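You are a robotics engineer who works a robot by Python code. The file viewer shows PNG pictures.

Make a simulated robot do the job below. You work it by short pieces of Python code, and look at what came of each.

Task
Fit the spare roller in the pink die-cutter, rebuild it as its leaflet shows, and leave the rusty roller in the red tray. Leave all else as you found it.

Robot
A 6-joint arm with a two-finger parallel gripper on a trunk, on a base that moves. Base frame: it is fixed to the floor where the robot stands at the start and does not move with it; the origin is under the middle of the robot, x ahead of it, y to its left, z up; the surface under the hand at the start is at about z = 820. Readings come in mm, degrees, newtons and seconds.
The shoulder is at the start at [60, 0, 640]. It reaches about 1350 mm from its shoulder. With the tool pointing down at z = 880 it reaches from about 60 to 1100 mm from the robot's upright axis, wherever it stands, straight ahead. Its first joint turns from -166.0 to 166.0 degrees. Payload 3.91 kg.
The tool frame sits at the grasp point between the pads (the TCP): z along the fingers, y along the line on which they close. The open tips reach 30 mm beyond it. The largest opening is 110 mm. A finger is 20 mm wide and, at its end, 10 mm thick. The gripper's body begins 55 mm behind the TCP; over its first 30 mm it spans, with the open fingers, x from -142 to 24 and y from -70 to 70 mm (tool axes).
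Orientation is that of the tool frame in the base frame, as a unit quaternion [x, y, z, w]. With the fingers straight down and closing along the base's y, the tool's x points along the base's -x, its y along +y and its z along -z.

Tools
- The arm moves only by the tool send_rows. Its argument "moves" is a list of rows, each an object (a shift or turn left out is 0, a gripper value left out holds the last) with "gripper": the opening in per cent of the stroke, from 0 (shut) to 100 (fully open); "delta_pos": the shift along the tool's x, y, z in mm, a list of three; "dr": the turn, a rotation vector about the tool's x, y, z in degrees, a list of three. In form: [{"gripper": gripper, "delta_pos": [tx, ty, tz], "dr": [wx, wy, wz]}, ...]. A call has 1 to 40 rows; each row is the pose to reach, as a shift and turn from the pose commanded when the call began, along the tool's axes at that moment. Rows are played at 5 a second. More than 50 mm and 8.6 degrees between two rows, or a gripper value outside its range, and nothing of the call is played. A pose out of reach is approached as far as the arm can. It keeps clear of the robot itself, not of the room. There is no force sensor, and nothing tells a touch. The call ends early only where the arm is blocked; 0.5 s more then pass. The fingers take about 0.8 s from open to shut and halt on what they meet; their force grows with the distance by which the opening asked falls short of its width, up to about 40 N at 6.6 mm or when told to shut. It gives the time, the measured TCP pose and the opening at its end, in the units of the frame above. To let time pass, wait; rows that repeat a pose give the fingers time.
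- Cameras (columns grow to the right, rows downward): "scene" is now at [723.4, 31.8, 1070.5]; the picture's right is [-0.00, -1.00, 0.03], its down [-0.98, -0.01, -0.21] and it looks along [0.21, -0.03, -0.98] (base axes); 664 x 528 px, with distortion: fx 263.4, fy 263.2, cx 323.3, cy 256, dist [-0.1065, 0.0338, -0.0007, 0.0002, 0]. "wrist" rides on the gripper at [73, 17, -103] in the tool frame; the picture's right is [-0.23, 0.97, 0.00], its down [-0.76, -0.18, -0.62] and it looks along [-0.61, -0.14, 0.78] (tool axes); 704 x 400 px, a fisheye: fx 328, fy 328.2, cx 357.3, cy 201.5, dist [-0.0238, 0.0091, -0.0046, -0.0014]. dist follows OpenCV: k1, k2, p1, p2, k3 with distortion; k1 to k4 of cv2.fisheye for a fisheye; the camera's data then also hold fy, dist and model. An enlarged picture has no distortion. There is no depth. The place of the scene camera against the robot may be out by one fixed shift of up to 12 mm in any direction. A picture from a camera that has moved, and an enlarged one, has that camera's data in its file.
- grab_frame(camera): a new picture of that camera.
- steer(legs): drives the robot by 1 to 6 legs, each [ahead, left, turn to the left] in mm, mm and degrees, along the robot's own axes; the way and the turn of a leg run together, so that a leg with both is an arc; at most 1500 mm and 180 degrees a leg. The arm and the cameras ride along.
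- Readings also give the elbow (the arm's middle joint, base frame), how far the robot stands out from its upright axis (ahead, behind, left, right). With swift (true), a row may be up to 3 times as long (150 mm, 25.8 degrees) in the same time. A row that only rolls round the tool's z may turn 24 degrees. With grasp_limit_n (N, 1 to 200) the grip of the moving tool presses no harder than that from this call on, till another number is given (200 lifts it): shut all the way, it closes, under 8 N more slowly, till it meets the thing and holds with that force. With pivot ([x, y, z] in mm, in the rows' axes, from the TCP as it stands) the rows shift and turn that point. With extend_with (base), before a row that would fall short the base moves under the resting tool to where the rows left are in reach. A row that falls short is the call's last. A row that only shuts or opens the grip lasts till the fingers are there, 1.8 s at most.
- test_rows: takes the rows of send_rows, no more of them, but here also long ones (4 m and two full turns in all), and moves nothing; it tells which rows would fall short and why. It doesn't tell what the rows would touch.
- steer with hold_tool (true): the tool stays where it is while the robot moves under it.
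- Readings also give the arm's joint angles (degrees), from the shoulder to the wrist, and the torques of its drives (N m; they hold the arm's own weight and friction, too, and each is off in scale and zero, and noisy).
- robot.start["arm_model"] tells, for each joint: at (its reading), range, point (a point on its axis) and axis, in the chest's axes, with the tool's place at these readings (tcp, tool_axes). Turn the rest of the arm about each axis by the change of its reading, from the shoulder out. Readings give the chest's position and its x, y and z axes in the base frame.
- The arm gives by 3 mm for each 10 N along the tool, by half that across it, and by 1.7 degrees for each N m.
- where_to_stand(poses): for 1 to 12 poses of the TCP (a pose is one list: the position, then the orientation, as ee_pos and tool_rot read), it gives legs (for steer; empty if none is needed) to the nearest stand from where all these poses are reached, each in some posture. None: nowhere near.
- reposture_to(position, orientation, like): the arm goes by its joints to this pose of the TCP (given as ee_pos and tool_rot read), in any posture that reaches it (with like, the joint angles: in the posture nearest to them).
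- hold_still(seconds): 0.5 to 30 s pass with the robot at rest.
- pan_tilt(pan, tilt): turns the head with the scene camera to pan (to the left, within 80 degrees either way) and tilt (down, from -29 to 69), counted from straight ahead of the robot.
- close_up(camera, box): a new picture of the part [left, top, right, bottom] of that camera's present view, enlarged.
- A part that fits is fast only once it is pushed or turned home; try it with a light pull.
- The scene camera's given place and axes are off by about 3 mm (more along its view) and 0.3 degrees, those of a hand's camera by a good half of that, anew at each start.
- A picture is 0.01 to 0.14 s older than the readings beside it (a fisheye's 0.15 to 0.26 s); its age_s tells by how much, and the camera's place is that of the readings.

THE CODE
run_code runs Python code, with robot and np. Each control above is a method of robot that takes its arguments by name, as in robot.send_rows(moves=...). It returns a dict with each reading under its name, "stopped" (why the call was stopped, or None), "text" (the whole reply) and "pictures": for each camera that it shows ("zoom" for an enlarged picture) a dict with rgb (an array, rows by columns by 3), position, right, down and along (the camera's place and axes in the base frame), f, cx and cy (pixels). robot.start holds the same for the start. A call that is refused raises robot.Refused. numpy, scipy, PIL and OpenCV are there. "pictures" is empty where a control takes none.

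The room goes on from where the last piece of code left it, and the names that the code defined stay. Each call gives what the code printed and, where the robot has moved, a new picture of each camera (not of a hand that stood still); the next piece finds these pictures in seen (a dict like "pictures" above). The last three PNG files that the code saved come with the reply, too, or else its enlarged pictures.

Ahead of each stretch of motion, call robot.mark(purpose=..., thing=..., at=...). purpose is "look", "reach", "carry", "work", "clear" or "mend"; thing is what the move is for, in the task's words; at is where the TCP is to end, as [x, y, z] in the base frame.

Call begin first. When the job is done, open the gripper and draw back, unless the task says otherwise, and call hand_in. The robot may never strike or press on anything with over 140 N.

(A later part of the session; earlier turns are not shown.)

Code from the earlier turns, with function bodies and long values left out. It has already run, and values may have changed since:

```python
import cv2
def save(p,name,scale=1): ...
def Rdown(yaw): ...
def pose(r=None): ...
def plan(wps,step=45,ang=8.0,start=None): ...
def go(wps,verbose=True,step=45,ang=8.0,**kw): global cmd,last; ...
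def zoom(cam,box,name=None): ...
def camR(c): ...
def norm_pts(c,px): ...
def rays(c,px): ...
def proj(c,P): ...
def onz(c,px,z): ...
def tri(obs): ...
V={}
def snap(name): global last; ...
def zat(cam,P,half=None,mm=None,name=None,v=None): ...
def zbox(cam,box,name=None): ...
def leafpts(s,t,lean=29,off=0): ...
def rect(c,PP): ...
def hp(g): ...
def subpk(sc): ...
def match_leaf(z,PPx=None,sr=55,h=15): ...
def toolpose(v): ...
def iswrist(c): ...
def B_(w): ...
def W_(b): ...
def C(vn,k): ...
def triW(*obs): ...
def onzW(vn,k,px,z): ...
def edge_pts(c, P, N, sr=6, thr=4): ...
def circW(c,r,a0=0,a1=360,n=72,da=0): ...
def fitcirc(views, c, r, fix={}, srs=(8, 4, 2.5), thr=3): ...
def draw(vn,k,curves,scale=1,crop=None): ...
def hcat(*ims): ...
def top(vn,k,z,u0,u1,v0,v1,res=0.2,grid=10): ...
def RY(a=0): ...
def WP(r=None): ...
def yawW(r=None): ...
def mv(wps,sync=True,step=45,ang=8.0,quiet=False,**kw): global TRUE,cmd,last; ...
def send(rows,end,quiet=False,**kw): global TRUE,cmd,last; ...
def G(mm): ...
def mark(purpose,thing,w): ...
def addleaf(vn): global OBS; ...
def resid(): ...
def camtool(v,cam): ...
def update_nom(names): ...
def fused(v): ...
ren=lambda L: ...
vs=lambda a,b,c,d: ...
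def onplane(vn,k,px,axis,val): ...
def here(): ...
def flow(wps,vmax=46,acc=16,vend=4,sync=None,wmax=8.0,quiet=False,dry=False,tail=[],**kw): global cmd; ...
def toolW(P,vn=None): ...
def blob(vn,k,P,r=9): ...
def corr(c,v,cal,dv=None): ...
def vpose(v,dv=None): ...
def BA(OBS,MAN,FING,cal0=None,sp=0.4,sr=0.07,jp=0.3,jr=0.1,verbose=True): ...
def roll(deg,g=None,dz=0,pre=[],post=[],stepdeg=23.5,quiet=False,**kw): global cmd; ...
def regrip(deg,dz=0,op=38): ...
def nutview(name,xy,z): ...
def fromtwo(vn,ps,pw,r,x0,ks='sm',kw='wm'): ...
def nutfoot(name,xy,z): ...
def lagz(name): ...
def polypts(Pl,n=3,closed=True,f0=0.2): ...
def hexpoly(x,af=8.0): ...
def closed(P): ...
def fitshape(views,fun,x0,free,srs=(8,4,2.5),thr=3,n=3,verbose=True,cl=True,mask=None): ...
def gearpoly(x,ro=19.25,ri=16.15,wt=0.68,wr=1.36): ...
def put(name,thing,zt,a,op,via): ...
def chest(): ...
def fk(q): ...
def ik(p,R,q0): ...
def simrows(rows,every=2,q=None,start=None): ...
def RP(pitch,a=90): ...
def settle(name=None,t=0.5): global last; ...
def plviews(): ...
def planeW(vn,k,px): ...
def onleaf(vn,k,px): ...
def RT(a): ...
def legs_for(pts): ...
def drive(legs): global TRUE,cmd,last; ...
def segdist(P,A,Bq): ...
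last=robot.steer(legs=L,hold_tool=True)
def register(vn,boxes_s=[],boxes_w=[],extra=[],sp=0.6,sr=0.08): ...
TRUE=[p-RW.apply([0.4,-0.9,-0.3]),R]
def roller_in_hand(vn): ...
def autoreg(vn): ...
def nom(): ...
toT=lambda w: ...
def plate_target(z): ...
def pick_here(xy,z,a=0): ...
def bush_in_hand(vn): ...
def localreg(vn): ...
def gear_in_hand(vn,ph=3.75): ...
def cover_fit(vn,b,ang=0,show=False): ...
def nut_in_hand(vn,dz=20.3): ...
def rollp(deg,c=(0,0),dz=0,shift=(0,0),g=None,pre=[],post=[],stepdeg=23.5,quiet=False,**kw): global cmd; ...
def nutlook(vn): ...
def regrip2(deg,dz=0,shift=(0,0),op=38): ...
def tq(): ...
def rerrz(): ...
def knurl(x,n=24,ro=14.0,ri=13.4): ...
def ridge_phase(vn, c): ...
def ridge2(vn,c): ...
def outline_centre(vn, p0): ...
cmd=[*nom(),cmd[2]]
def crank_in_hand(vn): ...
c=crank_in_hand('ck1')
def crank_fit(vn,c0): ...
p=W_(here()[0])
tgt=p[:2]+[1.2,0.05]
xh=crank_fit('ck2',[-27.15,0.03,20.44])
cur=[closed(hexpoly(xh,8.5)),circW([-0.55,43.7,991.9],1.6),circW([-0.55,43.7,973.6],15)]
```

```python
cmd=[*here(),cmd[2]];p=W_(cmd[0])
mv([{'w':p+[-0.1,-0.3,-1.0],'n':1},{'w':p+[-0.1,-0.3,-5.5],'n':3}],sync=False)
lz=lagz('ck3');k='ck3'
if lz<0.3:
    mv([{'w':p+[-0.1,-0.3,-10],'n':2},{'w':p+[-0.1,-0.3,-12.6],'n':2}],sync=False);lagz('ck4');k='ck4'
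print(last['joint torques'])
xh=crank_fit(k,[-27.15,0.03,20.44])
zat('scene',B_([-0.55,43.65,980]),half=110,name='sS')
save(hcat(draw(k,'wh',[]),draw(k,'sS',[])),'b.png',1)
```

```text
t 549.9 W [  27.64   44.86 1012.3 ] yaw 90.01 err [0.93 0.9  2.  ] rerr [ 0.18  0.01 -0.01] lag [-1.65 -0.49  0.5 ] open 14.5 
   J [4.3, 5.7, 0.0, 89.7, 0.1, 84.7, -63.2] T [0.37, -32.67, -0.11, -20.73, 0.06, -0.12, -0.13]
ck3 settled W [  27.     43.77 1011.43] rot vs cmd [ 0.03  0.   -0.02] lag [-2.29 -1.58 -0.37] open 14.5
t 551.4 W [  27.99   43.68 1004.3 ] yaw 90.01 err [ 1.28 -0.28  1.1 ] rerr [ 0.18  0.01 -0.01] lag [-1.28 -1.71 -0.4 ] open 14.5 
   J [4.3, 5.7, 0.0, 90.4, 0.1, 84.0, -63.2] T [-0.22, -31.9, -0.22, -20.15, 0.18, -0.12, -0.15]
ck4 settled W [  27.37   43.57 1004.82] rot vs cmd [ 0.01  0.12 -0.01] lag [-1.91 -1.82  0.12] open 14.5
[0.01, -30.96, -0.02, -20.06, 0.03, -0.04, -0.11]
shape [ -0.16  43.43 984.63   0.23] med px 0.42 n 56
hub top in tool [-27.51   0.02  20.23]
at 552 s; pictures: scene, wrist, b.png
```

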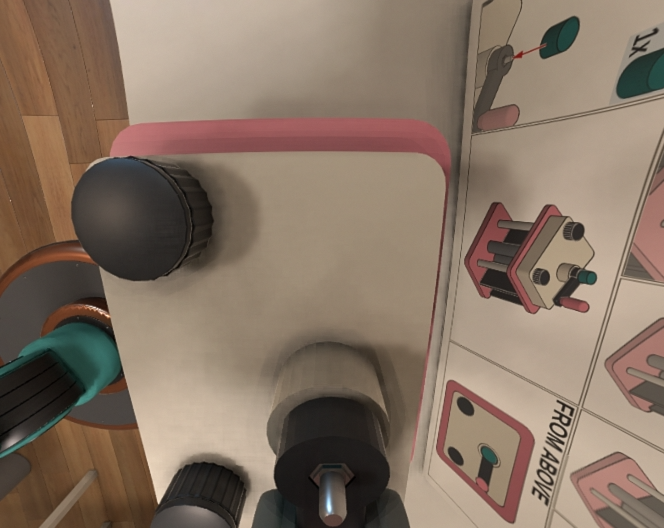

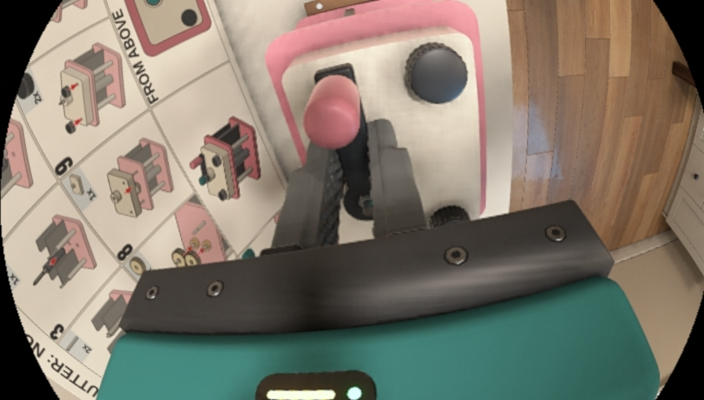

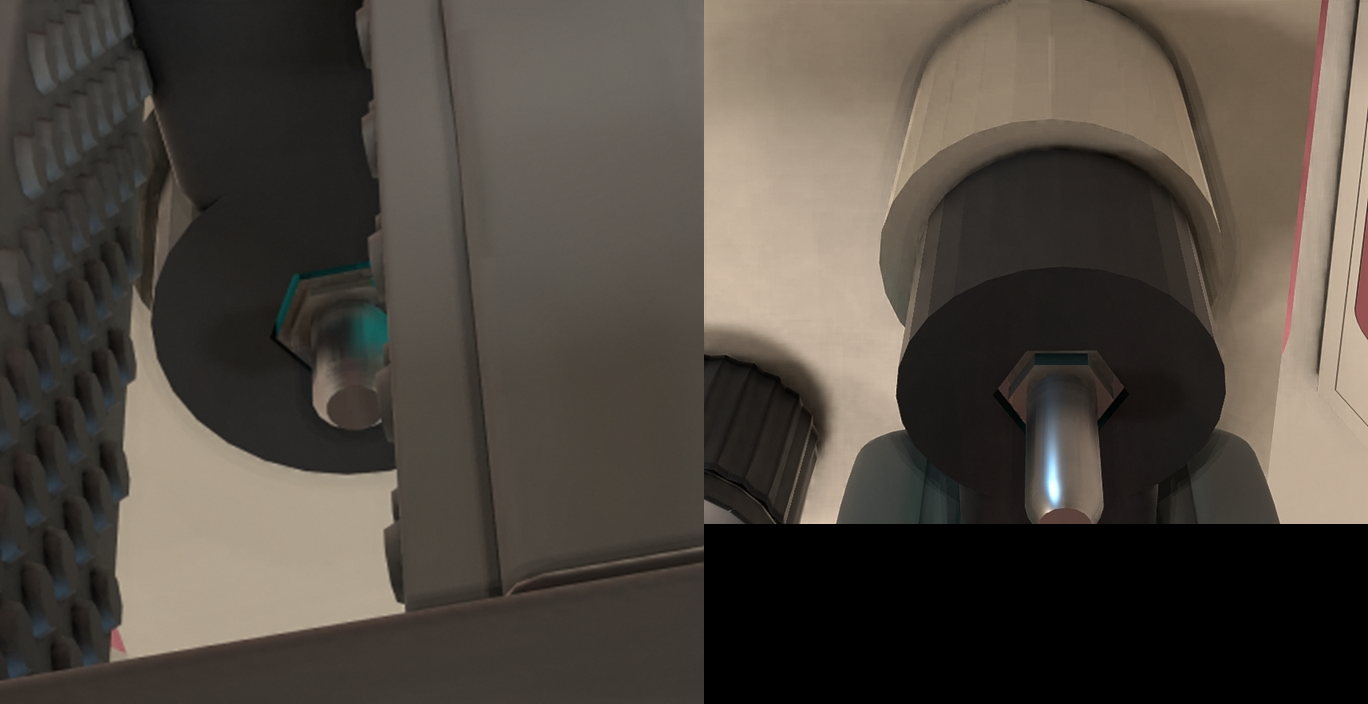

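```python
p=W_(cmd[0])
mv([{'w':p+[0,0,-0.8]}],sync=False,quiet=True);print(WP(),WP()[2]-TRUE[0][2],last['joint torques'])
mark('clear','crank',[27,44,1035])
mv([{'g':G(36)}],sync=False,quiet=True)
mark('reach','teal cap',[-404.7,110.3,851])
cmd=[*nom(),cmd[2]];p=W_(cmd[0])
flow([{'w':[p[0],p[1],1028]},{'w':[-10,46,1044]},{'w':[-200,65,1025]},{'w':[-385,104,935]},{'w':[-404.7,110.3,882],'a':90}],vend=3)
settle('cp0',0.8)
c=[-404.7,110.3,835]
zat('wrist',B_(c),half=42,name='wm');zat('scene',B_(c),half=70,name='sm')
save(hcat(draw('cp0','wm',[circW([-404.7,110.3,819.7],10)]),draw('cp0','sm',[circW([-404.7,110.3,819.7],10)])),'b.png',1)
```

```text
[  27.44   43.23 1004.2 ] 0.3016613268465562 [-0.83, -29.35, -0.14, -18.9, 0.04, 0.21, -0.08]
t 557.3 W [-406.42  107.22  881.  ] yaw 90.01 err [-1.72 -3.08 -1.  ] rerr [-0.31 -0.09  0.01] lag [-2.72 -4.88 -1.3 ] open 35.8 
   J [-17.2, 41.1, 0.0, 49.9, 0.2, 88.9, -41.7] T [0.5, -66.01, -0.3, -20.67, 0.07, -0.19, -0.14]
cp0 settled W [-405.62  108.54  881.53] rot vs cmd [-0.3  -0.05  0.  ] lag [-1.92 -3.56 -0.77] open 35.8
at 558 s; pictures: scene, wrist, b.png
```

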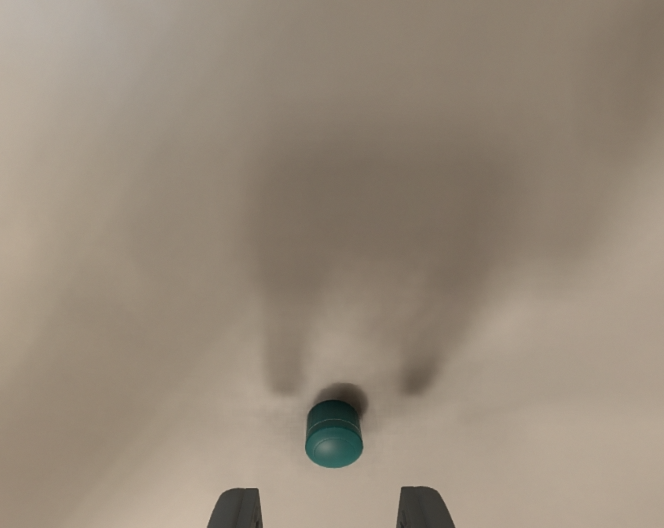

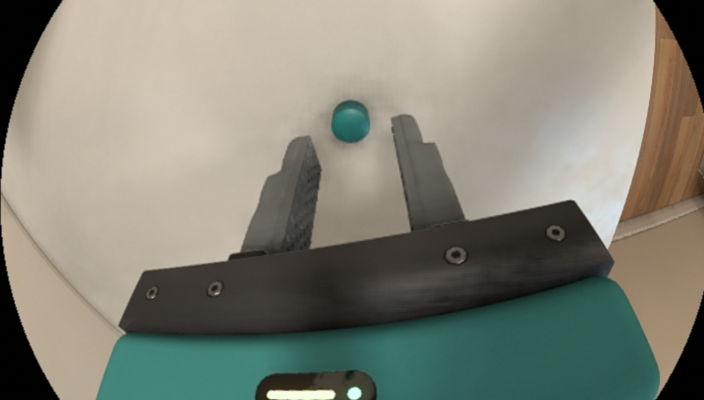

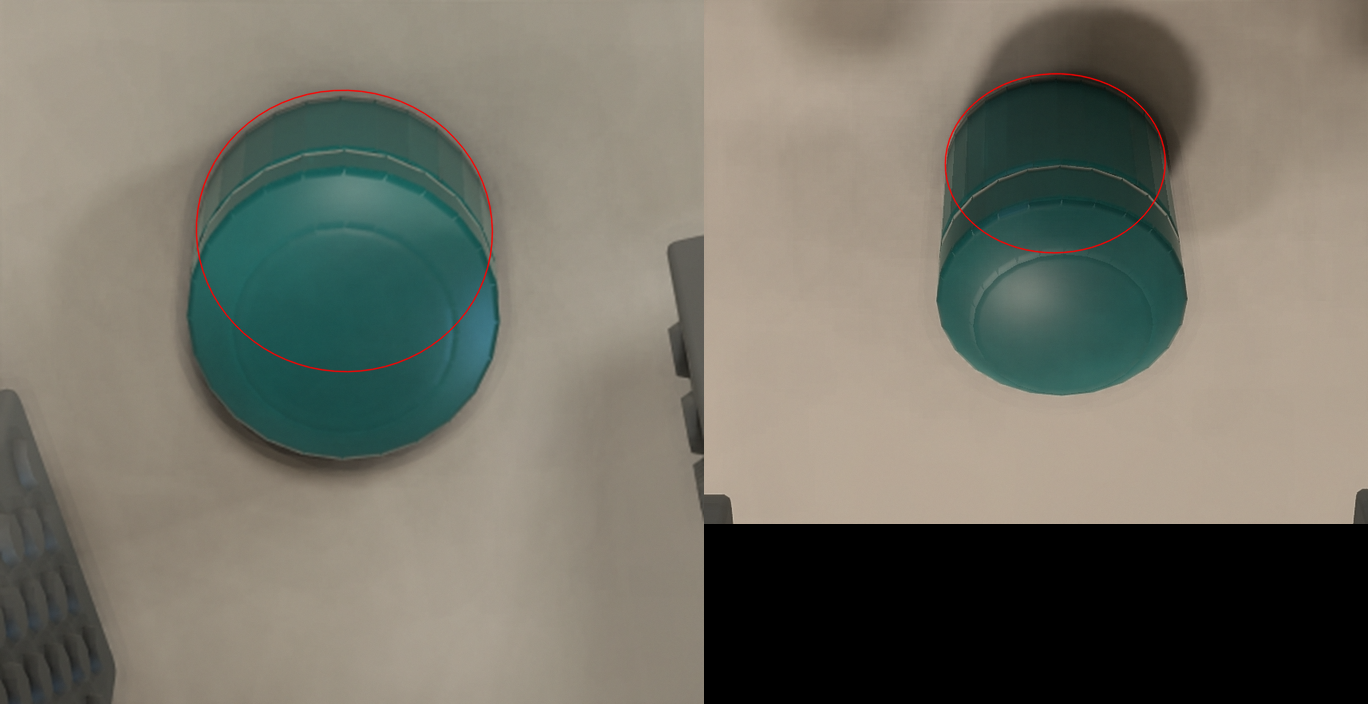

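```python
x=fitcirc([('cp0','wm',0,360),('cp0','sm',0,360)],[-404.8,110.4,833.6],10,srs=(14,6,3))
save(hcat(draw('cp0','wm',[circW(x[:3],x[3])]),draw('cp0','sm',[circW(x[:3],x[3])])),'a.png',0.7)
assert np.hypot(x[0]+404.8,x[1]-110.4)<1
pick_here(x[:2],853.0,90)
mark('carry','teal cap',[-0.55,43.7,1017.5])
flow([{'w':[x[0],x[1],890]},{'w':[-360,100,975]},{'w':[-190,65,1048]},{'w':[-25,46,1054]},{'w':[-0.55,43.7,1042]}],sync=nom(),vend=3)
settle('cp1',0.8)
p=W_(here()[0]);zat('scene',B_(p+[0,0,-40]),half=70,name='sm');zat('wrist',B_(p+[0,0,-26]),half=40,name='wm')
c=W_(here()[0]+here()[1].apply([0,0,32.7]))
cur=[circW(c,10),circW([-0.55,43.7,991.9],1.6),circW([-0.55,43.7,984.2],12)]
save(hcat(draw('cp1','wm',cur),draw('cp1','sm',cur)),'b.png',1)
```

```text
circle [-404.97  110.39  832.47    9.73] med res px 0.6 n 120
gripped 19.2 [-405.17  111.57  852.8 ]
t 563.6 W [  -0.99   43.29 1041.7 ] yaw 90.01 err [-0.44 -0.41 -0.3 ] rerr [-0.26 -0.21  0.02] lag [-1.44 -2.21 -0.6 ] open 19.2 
   J [2.0, 7.0, 0.0, 85.0, -0.2, 87.8, -60.9] T [-0.83, -32.94, -0.2, -20.82, 0.07, -0.18, -0.07]
cp1 settled W [  -1.55   43.64 1041.94] rot vs cmd [-0.24 -0.2   0.02] lag [-2.   -1.86 -0.36] open 19.2
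at 564 s; pictures: scene, wrist, a.png, b.png
```

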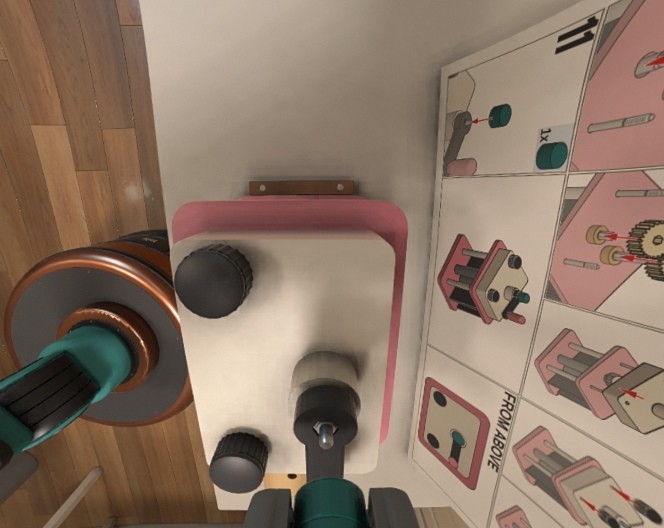

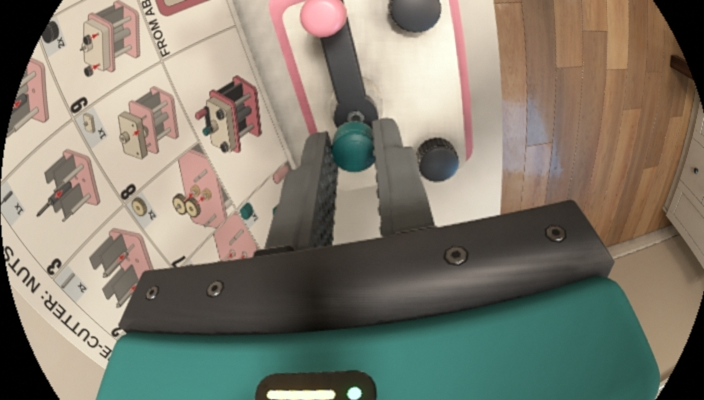

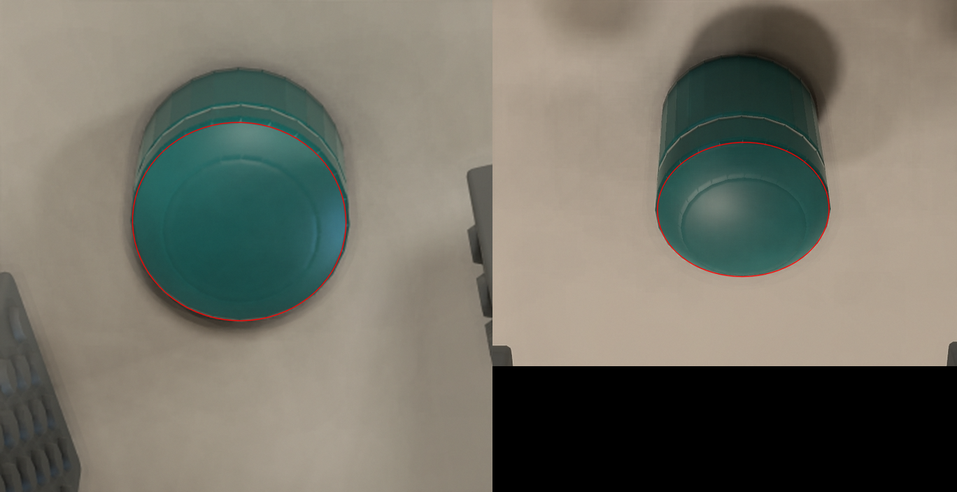

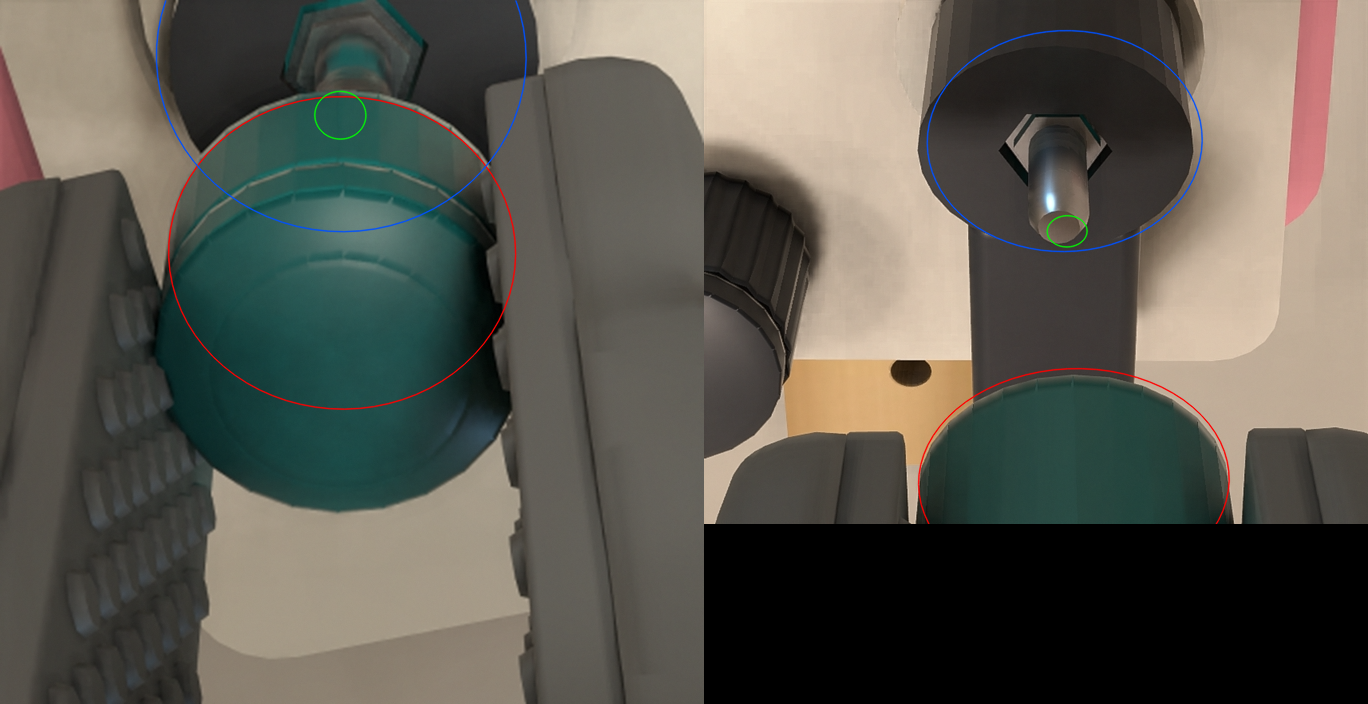

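```python
zat('scene',B_([-0.55,43.7,988]),half=30,name='sS')
y=fitcirc([('cp1','sS',0,360)],[-0.85,43.3,991.9],1.5,fix={2:991.9},srs=(14,6,3))
xb=fromtwo('cp1',(1075-704,376),(346,91),10.0,c);print(xb,toolW(xb,'cp1'))
xt=fitcirc([('cp1','wm',-35,35),('cp1','wm',140,220)],W_(here()[0]+here()[1].apply([0.4,0,20.3])),9.73,fix={3:9.73,2:W_(here()[0])[2]-20.3},srs=(10,5,3));print(toolW(xt[:3],'cp1'))
hs=fitshape([('cp1','sS')],lambda y:hexpoly(y,8.0),[-0.8,43.3,983.5,0],[0,1,3],srs=(10,5,3),n=8,mask=lambda k,P,y:P[:,0]<y[0]-1)
save(hcat(draw('cp1','sS',[circW(y[:3],y[3]),closed(hexpoly(hs,8.0))]),draw('cp1','wm',[circW(xt[:3],xt[3]),circW(xb,10),closed(hexpoly(hs,8.0))])),'b.png',1)
```

```text
circle [ -0.97  43.07 991.9    1.66] med res px 0.23 n 24
[  -1.13   43.38 1009.45] [ 0.34  0.29 32.49]
circle [  -1.01   43.52 1021.64    9.73] med res px 0.46 n 121
[ 0.49  0.14 20.3 ]
numpy/_core/fromnumeric.py:3860: RuntimeWarning: Mean of empty slice.
  return _methods._mean(a, axis=axis, dtype=dtype,
numpy/_core/_methods.py:144: RuntimeWarning: invalid value encountered in scalar divide
  ret = ret.dtype.type(ret / rcount)
shape [-388.75  267.29  983.5     0.02] med px nan n 0
at 564 s; pictures: b.png
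```

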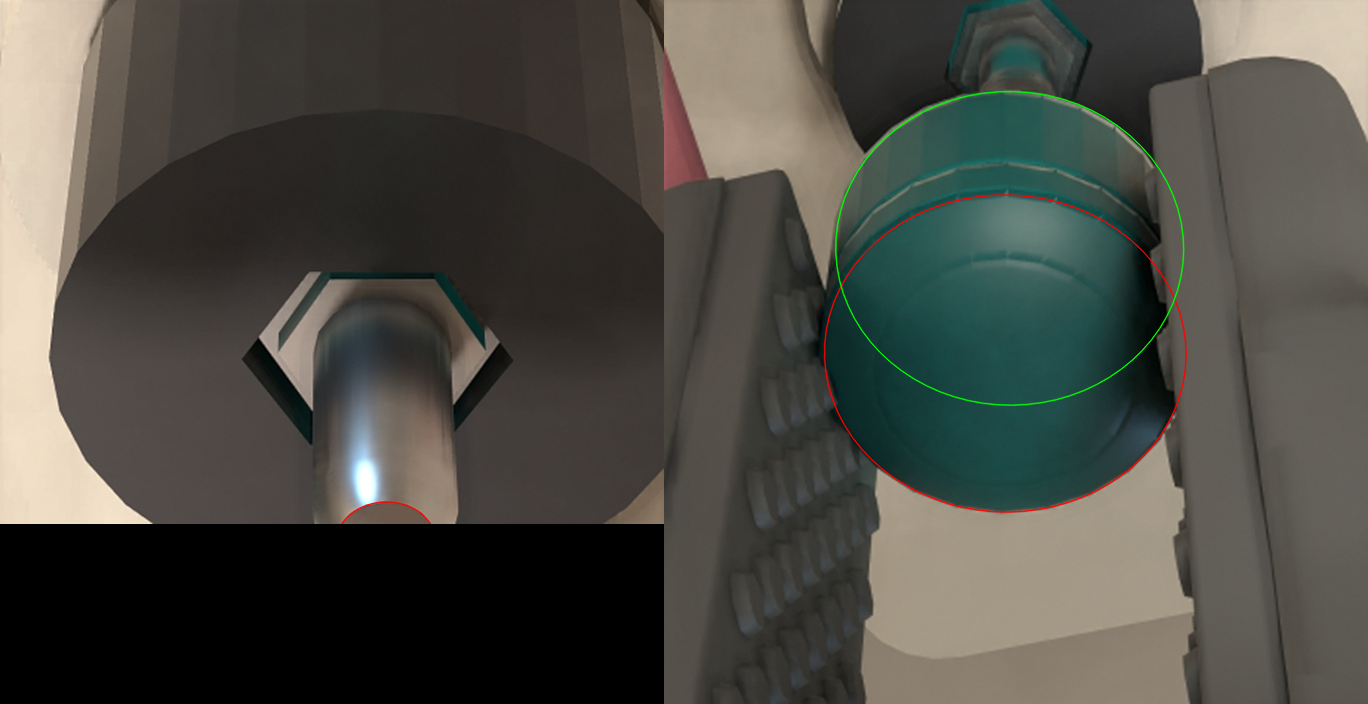

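```python
p=W_(here()[0]);tgt=p[:2]+[0.25,-0.35]
flow([{'w':[*tgt,1028]},{'w':[*tgt,1025],'v':3},{'w':[*tgt,1018.5],'v':1.6}],sync=here(),vmax=10,vend=1.5)
lz=lagz('cp2');print(last['joint torques'])
def caplook(vn):
    p=W_(here()[0]);zat('scene',B_(p+[0,0,-36]),half=70,name='sm');zat('wrist',B_(p+[0,0,-26]),half=40,name='wm')
    c=W_(here()[0]+here()[1].apply([0.34,0.29,32.49]));print('cap bottom if no slip',c)
    cur=[circW(c,10)]
    save(hcat(draw(vn,'wm',cur),draw(vn,'sm',cur)),'b.png',1)
caplook('cp2')
```

```text
t 566.1 W [  -1.06   43.02 1019.3 ] yaw 90.01 err [ 0.24 -0.27  0.8 ] rerr [-0.02 -0.01 -0.  ] lag [-1.68 -2.23  0.44] open 19.2 
   J [2.0, 6.8, 0.0, 87.6, -0.2, 85.3, -60.8] T [-0.69, -32.2, -0.06, -19.62, 0.04, 0.07, -0.08]
cp2 settled W [  -1.26   42.7  1019.18] rot vs cmd [ 0.04 -0.04 -0.02] lag [-1.87 -2.55  0.33] open 19.2
[-0.37, -31.19, -0.04, -19.79, 0.14, -0.04, -0.11]
cap bottom if no slip [ -0.81  42.47 986.69]
at 567 s; pictures: scene, wrist, b.png
```

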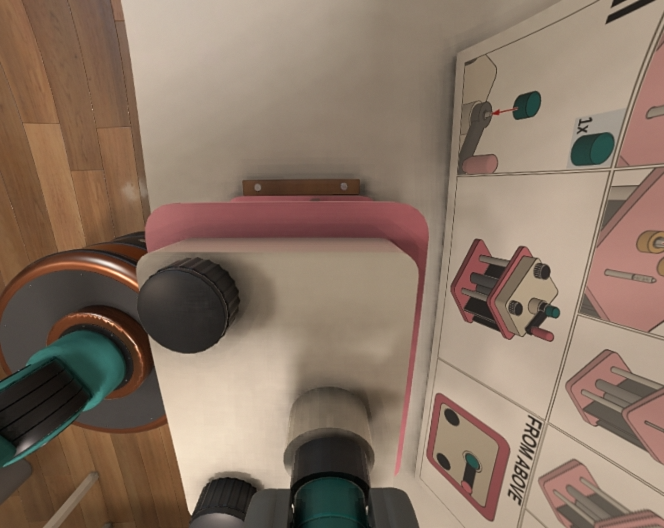

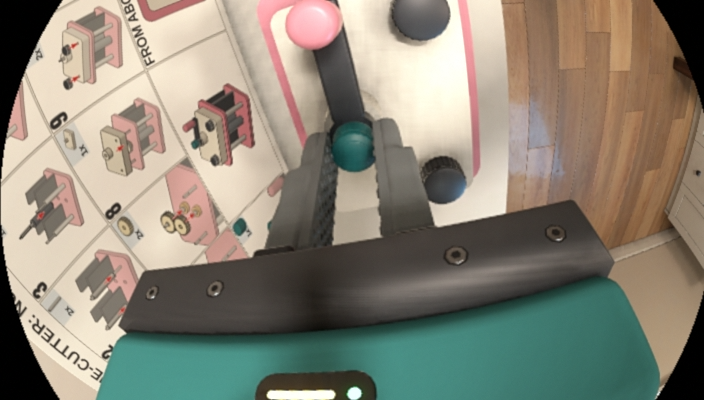

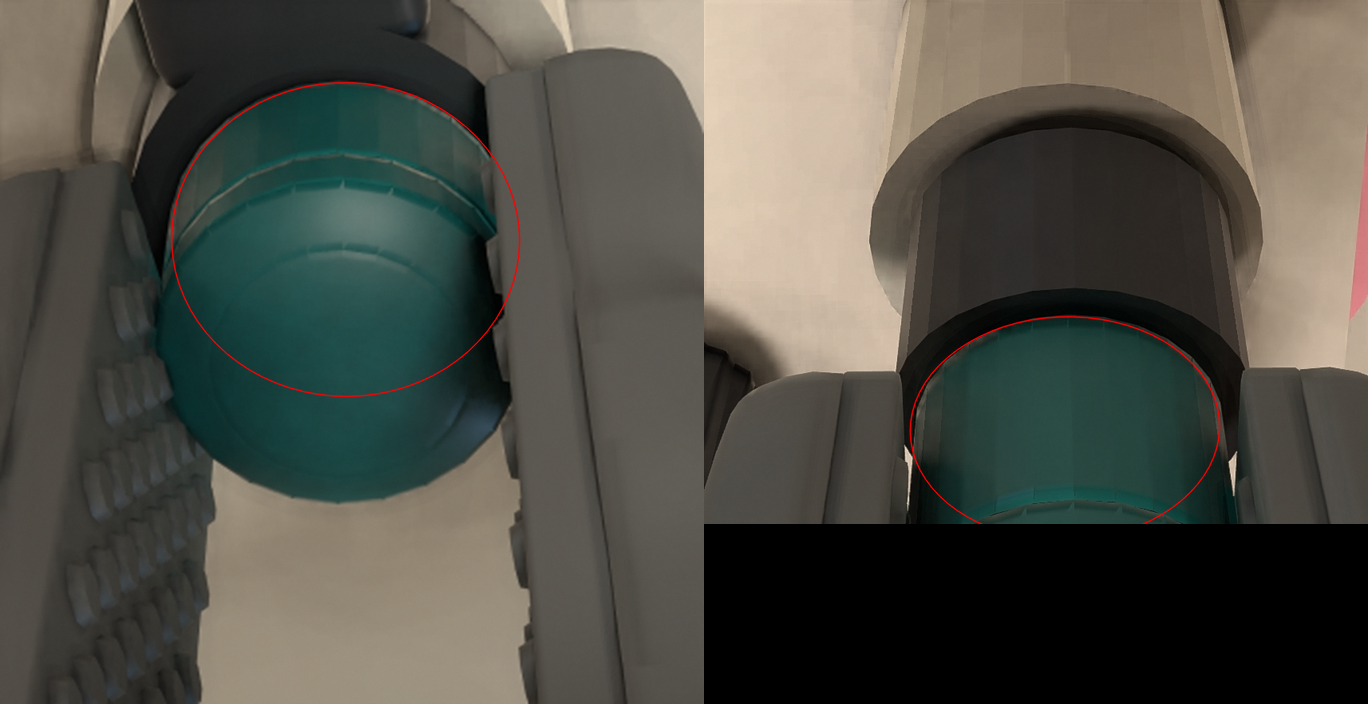

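```python
mark('work','teal cap',[-0.55,43.7,1017.2])
pc=W_(cmd[0]);print(pc)
mv([{'w':pc+[0,0,-7],'n':5}],sync=False)
lz=lagz('cp3');print(last['joint torques']);caplook('cp3')
```

```text
[  -1.3    43.29 1018.5 ]
t 567.7 W [   0.74   42.34 1016.8 ] yaw 90.11 err [ 2.04 -0.95  5.3 ] rerr [0.39 0.02 0.1 ] lag [ 0.14 -2.94  4.94] open 19.2 
   J [2.0, 6.8, 0.0, 87.9, -0.3, 84.9, -60.8] T [0.2, -24.62, -0.22, -12.98, 0.22, 0.19, -0.12]
cp3 settled W [  -0.5    42.47 1017.8 ] rot vs cmd [ 0.25  0.08 -0.04] lag [-1.09 -2.81  5.94] open 19.2
[0.03, -22.8, -0.07, -12.64, 0.06, 0.21, -0.1]
cap bottom if no slip [ -0.12  42.36 985.3 ]
at 568 s; pictures: scene, wrist, b.png
```

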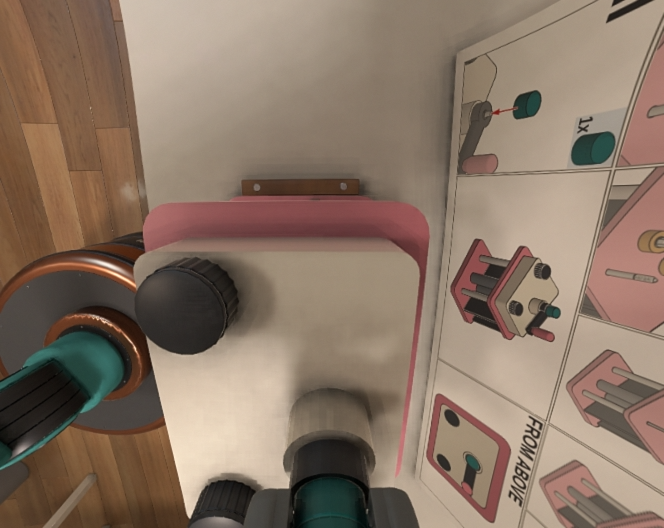

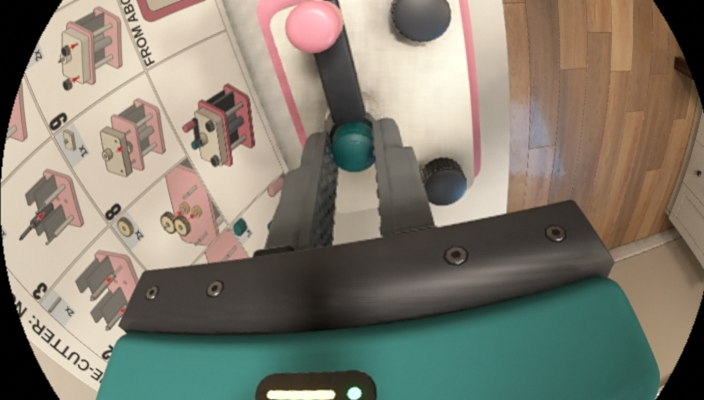

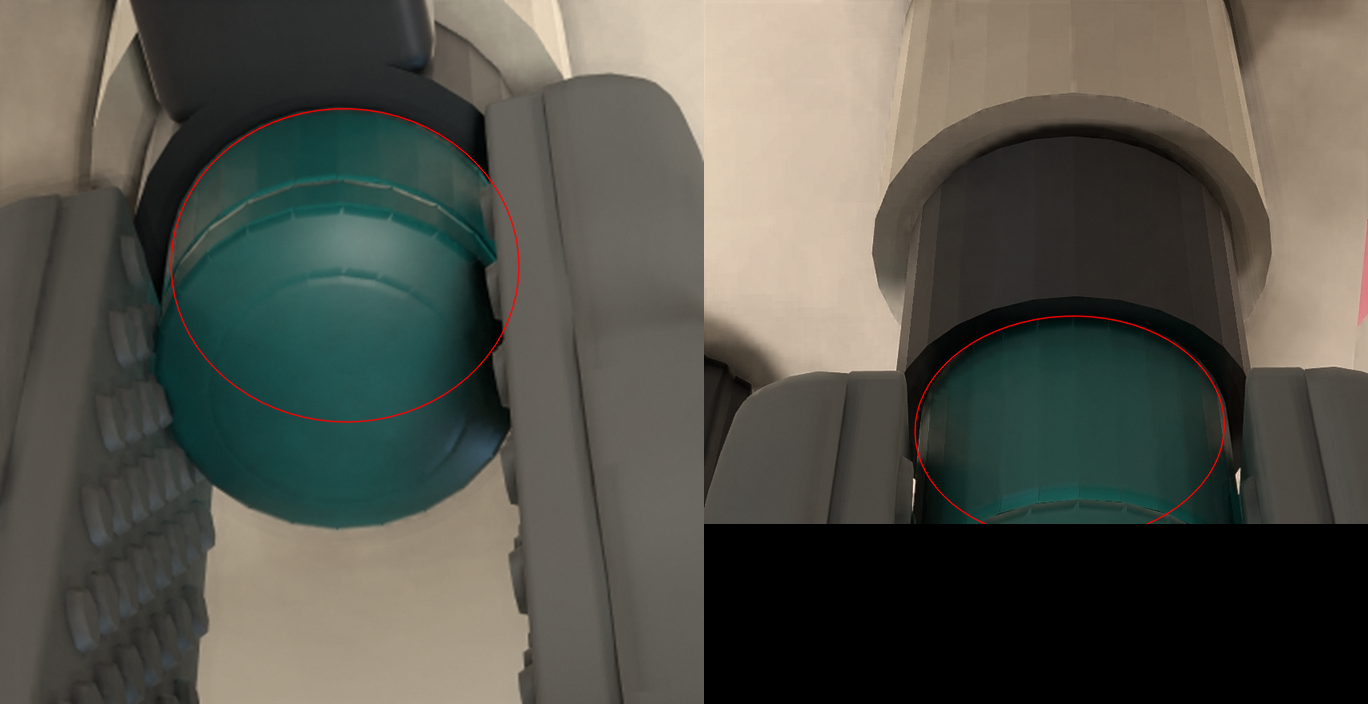

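```python
print(list(V.keys()))
for vn in('cp2','cp3'):
    b=fitcirc([(vn,'sm',95,265),(vn,'wm',40,75),(vn,'wm',-60,-42)],[-0.6,42.8,973.6],15,fix={3:14.95},srs=(12,6,3))
    p,R=vpose(V[vn]);c=W_(p+R.apply([0.34,0.29,32.49]));print(vn,'cap bottom - boss top',c[2]-b[2],c[:2]-b[:2])
    save(hcat(draw(vn,'wm',[circW(b[:3],15)]),draw(vn,'sm',[circW(b[:3],15)])),vn+'.png',0.8)
```

```text
['A', 'cur', 'B', 'cap0', 'cap1', 'Bw', 'cap0w', 'cap2', 'cap3', 'cap4', 'cap5', 'cap6', 'cr0', 'cr1', 'cr2', 'cr3', 'cr4', 'cr5', 'nr0', 'nr1', 'nr2', 'nr3', 'nr4', 'nr5', 'nr6', 'nl0', 'nl4', 'nl6', 'cv0', 'cv1', 'cv2', 'cv3', 'cv4', 'g0', 'g1', 'g2', 'p_gearF', 'g3', 'g4', 'p_gearB', 'b1', 'b2', 'p_bushF', 'b3', 'b4', 'p_bushB', 'pl0', 'pl1', 'pl2', 'pl3', 'pl4', 'pl5', 'pl6', 'ro0', 'ro1', 'tr0', 'tr1', 'tr2', 'tr3', 'sp0', 'sp1', 'sp2', 'sp3', 'sp4', 'sp5', 'sp6', 'pm0', 'pm1', 'pm2', 'pm3', 'pm4', 'pm5', 'pm6', 'pb0', 'bb0', 'bb1', 'bb2', 'bb3', 'bb4', 'pb1', 'bf0', 'bf1', 'bf2', 'bf3', 'pg0', 'gf0', 'gf1', 'gf2', 'gf3', 'gb0', 'gb1', 'gb2', 'gb3', 'gb4', 'gb5', 'gb6', 'gb7', 'cv5', 'nl1', 'nl2', 'nl3', 'nl5', 'nl7', 'nl8', 'ck0', 'ck1', 'ck2', 'ck3', 'ck4', 'cp0', 'cp1', 'cp2', 'cp3']
circle [ -0.04  42.86 974.38  14.95] med res px 0.48 n 135
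cp2 cap bottom - boss top 12.316210434194659 [-0.77 -0.39]
circle [  0.25  42.86 974.11  14.95] med res px 0.46 n 159
cp3 cap bottom - boss top 11.193111737986442 [-0.37 -0.5 ]
at 568 s; pictures: cp2.png, cp3.png
```

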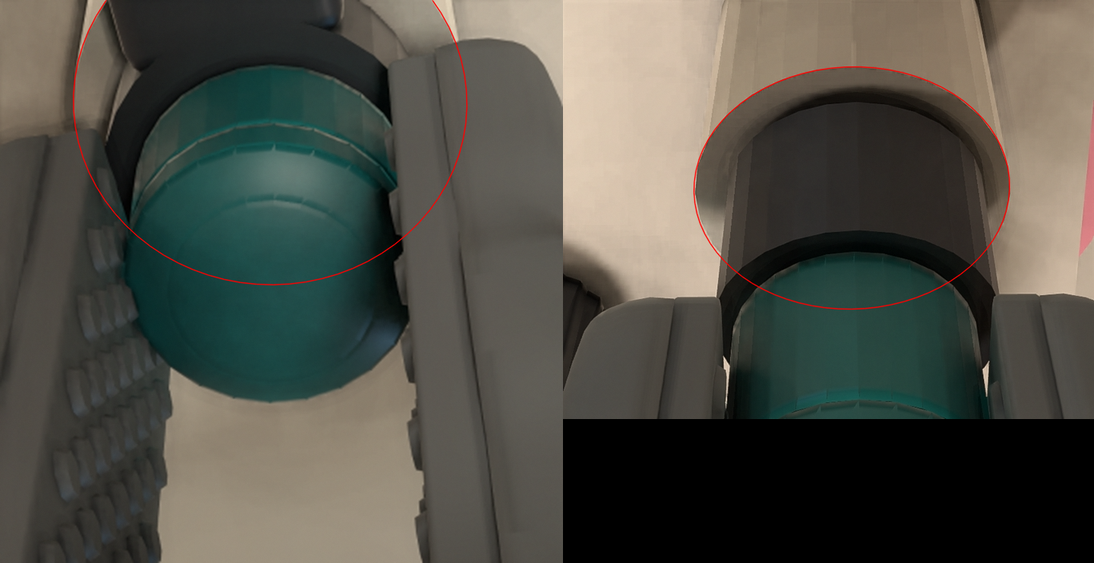

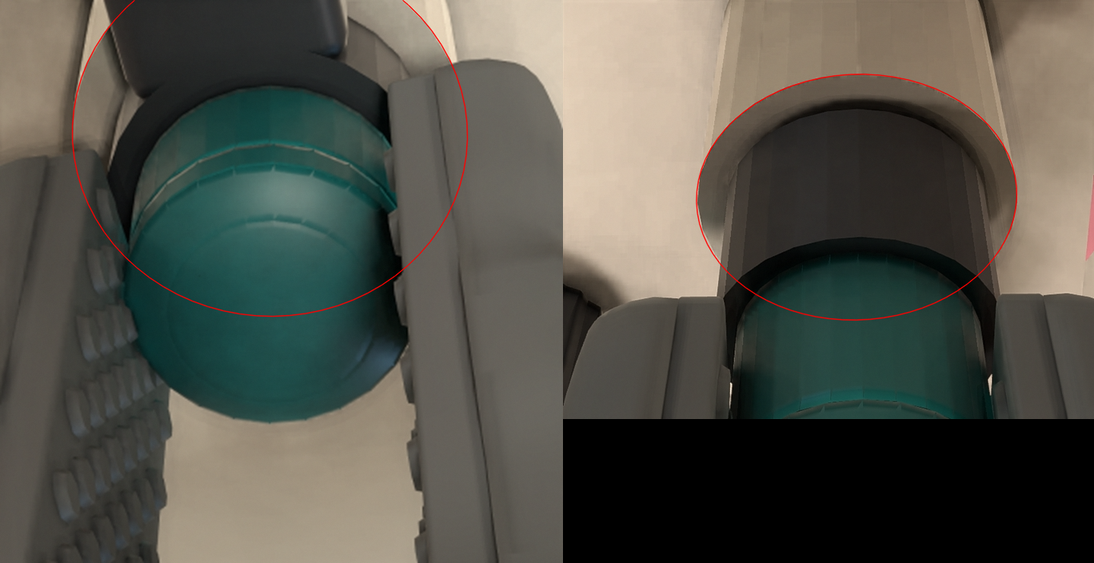

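```python
p=W_(cmd[0])
mv([{'w':p+[0,0,6.5],'n':3},{'w':p+[0,0,8.8],'n':2}],sync=False)
lz=lagz('cp4');print(last['joint torques']);caplook('cp4')
vn='cp4'
b=fitcirc([(vn,'sm',95,265),(vn,'wm',40,75),(vn,'wm',-60,-42)],[-0.2,42.8,974],15,fix={3:14.95},srs=(12,6,3))
p,R=vpose(V[vn]);c=W_(p+R.apply([0.34,0.29,32.49]));print(vn,'cap bottom - boss top',c[2]-b[2],c[:2]-b[:2])
```

```text
t 569.8 W [  -0.75   43.67 1019.5 ] yaw 90.01 err [ 0.55  0.38 -0.8 ] rerr [ 0.08 -0.06  0.  ] lag [-1.38 -1.57 -1.16] open 19.2 
   J [2.0, 6.8, 0.0, 87.6, -0.2, 85.3, -60.9] T [-0.74, -36.37, -0.31, -23.77, 0.04, -0.02, -0.06]
cp4 settled W [  -1.6    43.19 1019.08] rot vs cmd [ 0.07 -0.   -0.04] lag [-2.22 -2.05 -1.57] open 19.2
[-0.42, -36.52, -0.2, -23.71, 0.19, -0.19, -0.11]
cap bottom if no slip [ -1.17  42.98 986.59]
circle [ -0.19  43.   974.45  14.95] med res px 0.27 n 134
cp4 cap bottom - boss top 12.14075752671647 [-0.99 -0.03]
at 570 s; pictures: scene, wrist, b.png
```

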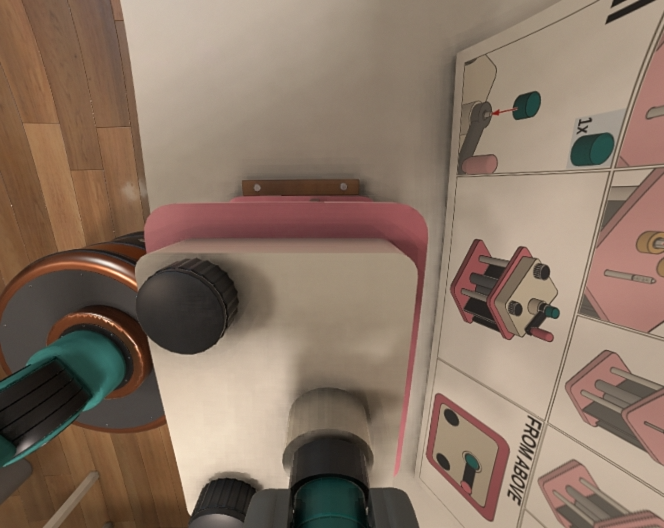

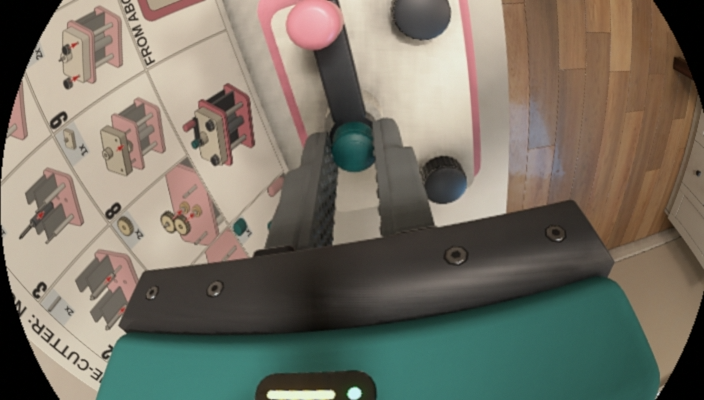

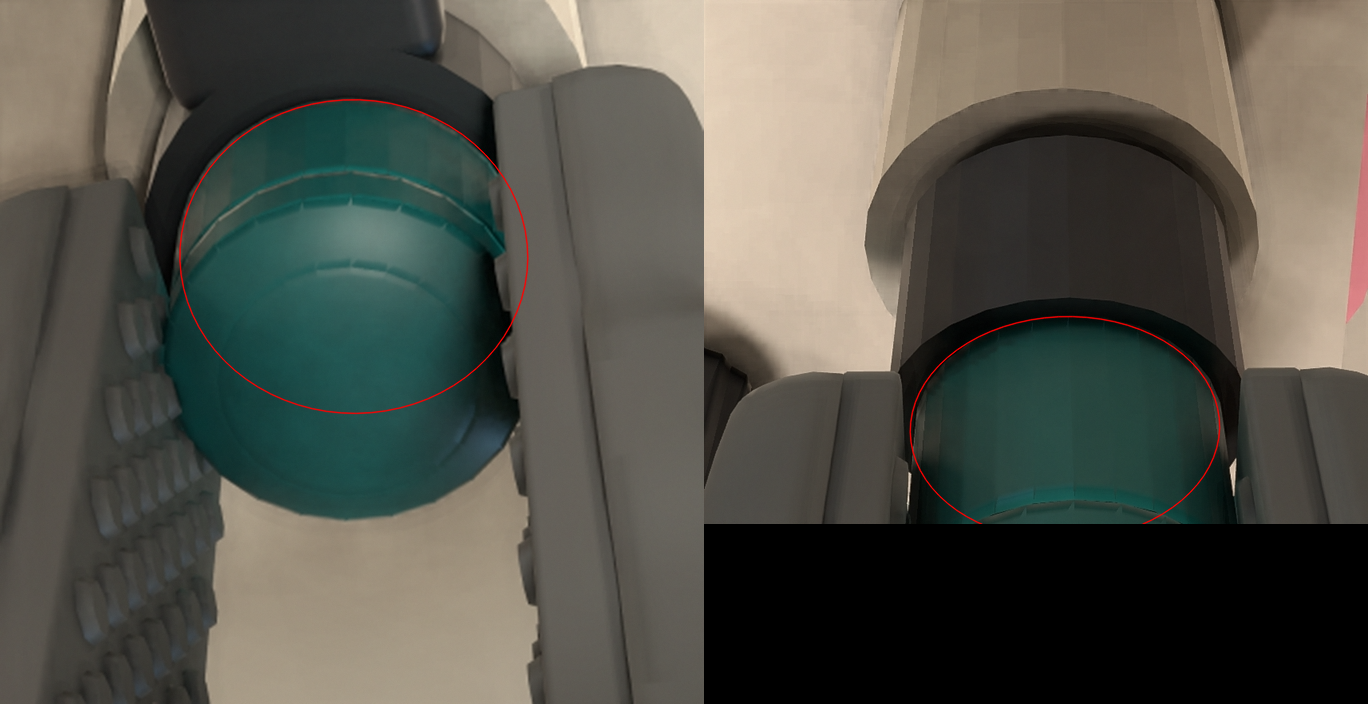

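```python
for k in['cap0','cap1','cap2','cap3','cap4','cap5']:
    v=V[k];print(k,W_(v['p']),v['open'],list(v['z'].keys()))
ims=[]
for k in['cap1','cap2','cap3']:
    for z in list(V[k]['z'].keys())[:2]:
        im=V[k]['z'][z]['rgb'];ims.append(cv2.resize(im,None,fx=0.6,fy=0.6,interpolation=cv2.INTER_AREA))
save(hcat(*ims[:3]),'a.png',1)
if len(ims)>3: save(hcat(*ims[3:]),'b.png',1)
save(hcat(*[V[k]['z']['sm']['rgb'][40:400,150:580] for k in('cp2','cp3','cp4')]),'c.png',1)
```

```text
cap0 [   0.61   46.46 1013.3 ] 36.2 ['sm', 'wm', 's2', 's3', 's4', 'w5', 'w6', 'wsp', 'scr', 'scene']
cap1 [   0.08   46.37 1014.4 ] 36.2 ['sm', 'wm', 's2', 's3', 's4', 'w5', 'w6', 'scene']
cap2 [  -0.84   44.2  1016.6 ] 18.8 []
cap3 [  -1.69   44.27 1027.8 ] 18.8 ['sm', 'wm']
cap4 [-406.47  111.61  862.9 ] 18.8 ['sm', 'wm']
cap5 [-404.35  111.37  852.3 ] 18.8 ['sm']
at 570 s; pictures: a.png, b.png, c.png
```

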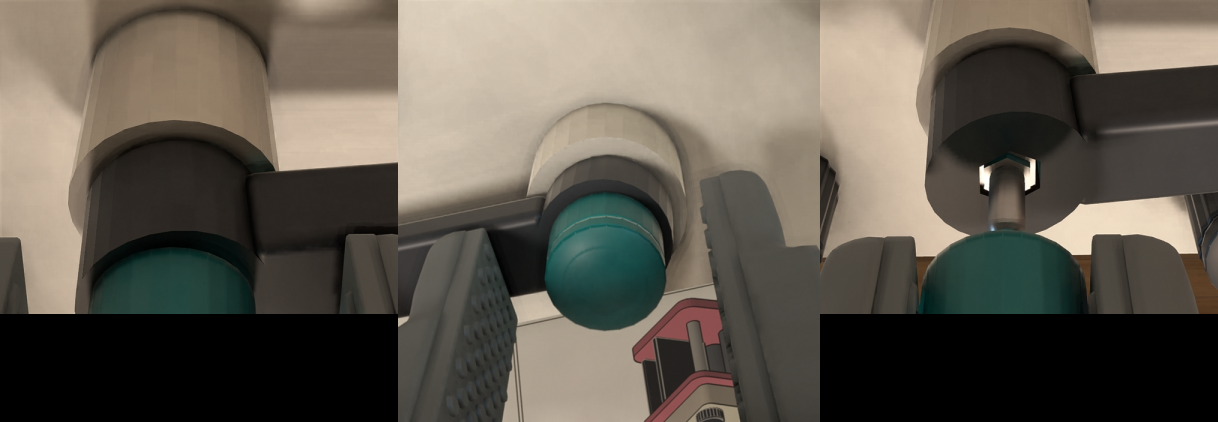

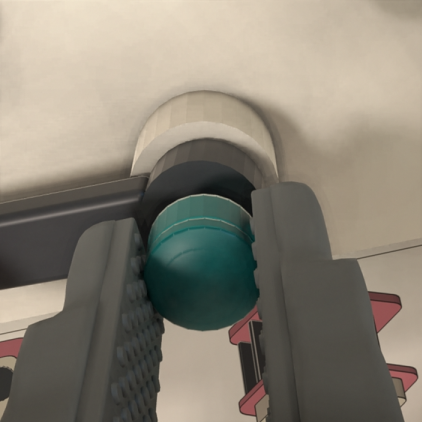

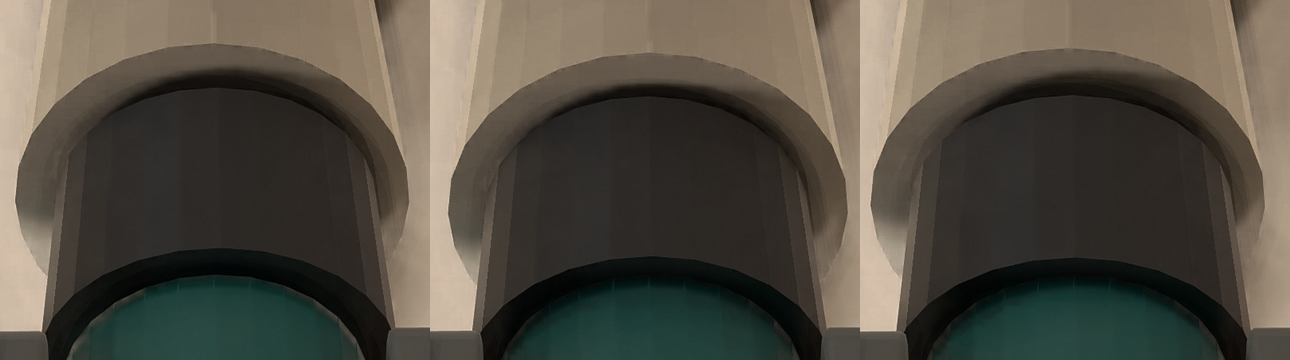

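```python
save(hcat(V['cap1']['z']['sm']['rgb'],V['cap1']['z']['wm']['rgb']),'a.png',1)
for z in V['cap1']['z']: print(z,V['cap1']['z'][z]['rgb'].shape,round(V['cap1']['z'][z]['f']))
b0=fitcirc([('cap1','sm',20,190),('cap1','wm',215,340)],[-0.5,43.8,973.6],15,fix={3:14.95},srs=(12,6,3))
c0=fitcirc([('cap1','sm',30,150),('cap1','wm',235,320)],[-0.5,43.8,984.7],10,fix={3:10},srs=(8,4,3))
h0=fitcirc([('cap1','sm',45,170),('cap1','wm',215,320)],[-0.5,43.8,984.2],12,fix={3:11.96},srs=(8,4,3))
print('orig cap-boss',c0[:3]-b0[:3],'hub top-boss',h0[:3]-b0[:3])
save(hcat(*[draw('cap1',k,[circW(q[:3],q[3]) for q in(b0,c0,h0)]) for k in('sm','wm')]),'b.png',1)
```

```text
sm (524, 664, 3) 934
wm (704, 704, 3) 1406
s2 (524, 664, 3) 776
s3 (524, 664, 3) 814
s4 (524, 664, 3) 778
w5 (704, 704, 3) 1265
w6 (704, 704, 3) 2036
scene (528, 664, 3) 263
circle [ -0.73  43.33 973.98  14.95] med res px 0.47 n 129
circle [ -0.72  43.8  985.13  10.  ] med res px 0.26 n 141
circle [ -0.1   43.51 984.44  11.96] med res px 0.36 n 106
orig cap-boss [ 0.    0.47 11.16] hub top-boss [ 0.63  0.18 10.46]
at 570 s; pictures: a.png, b.png
```

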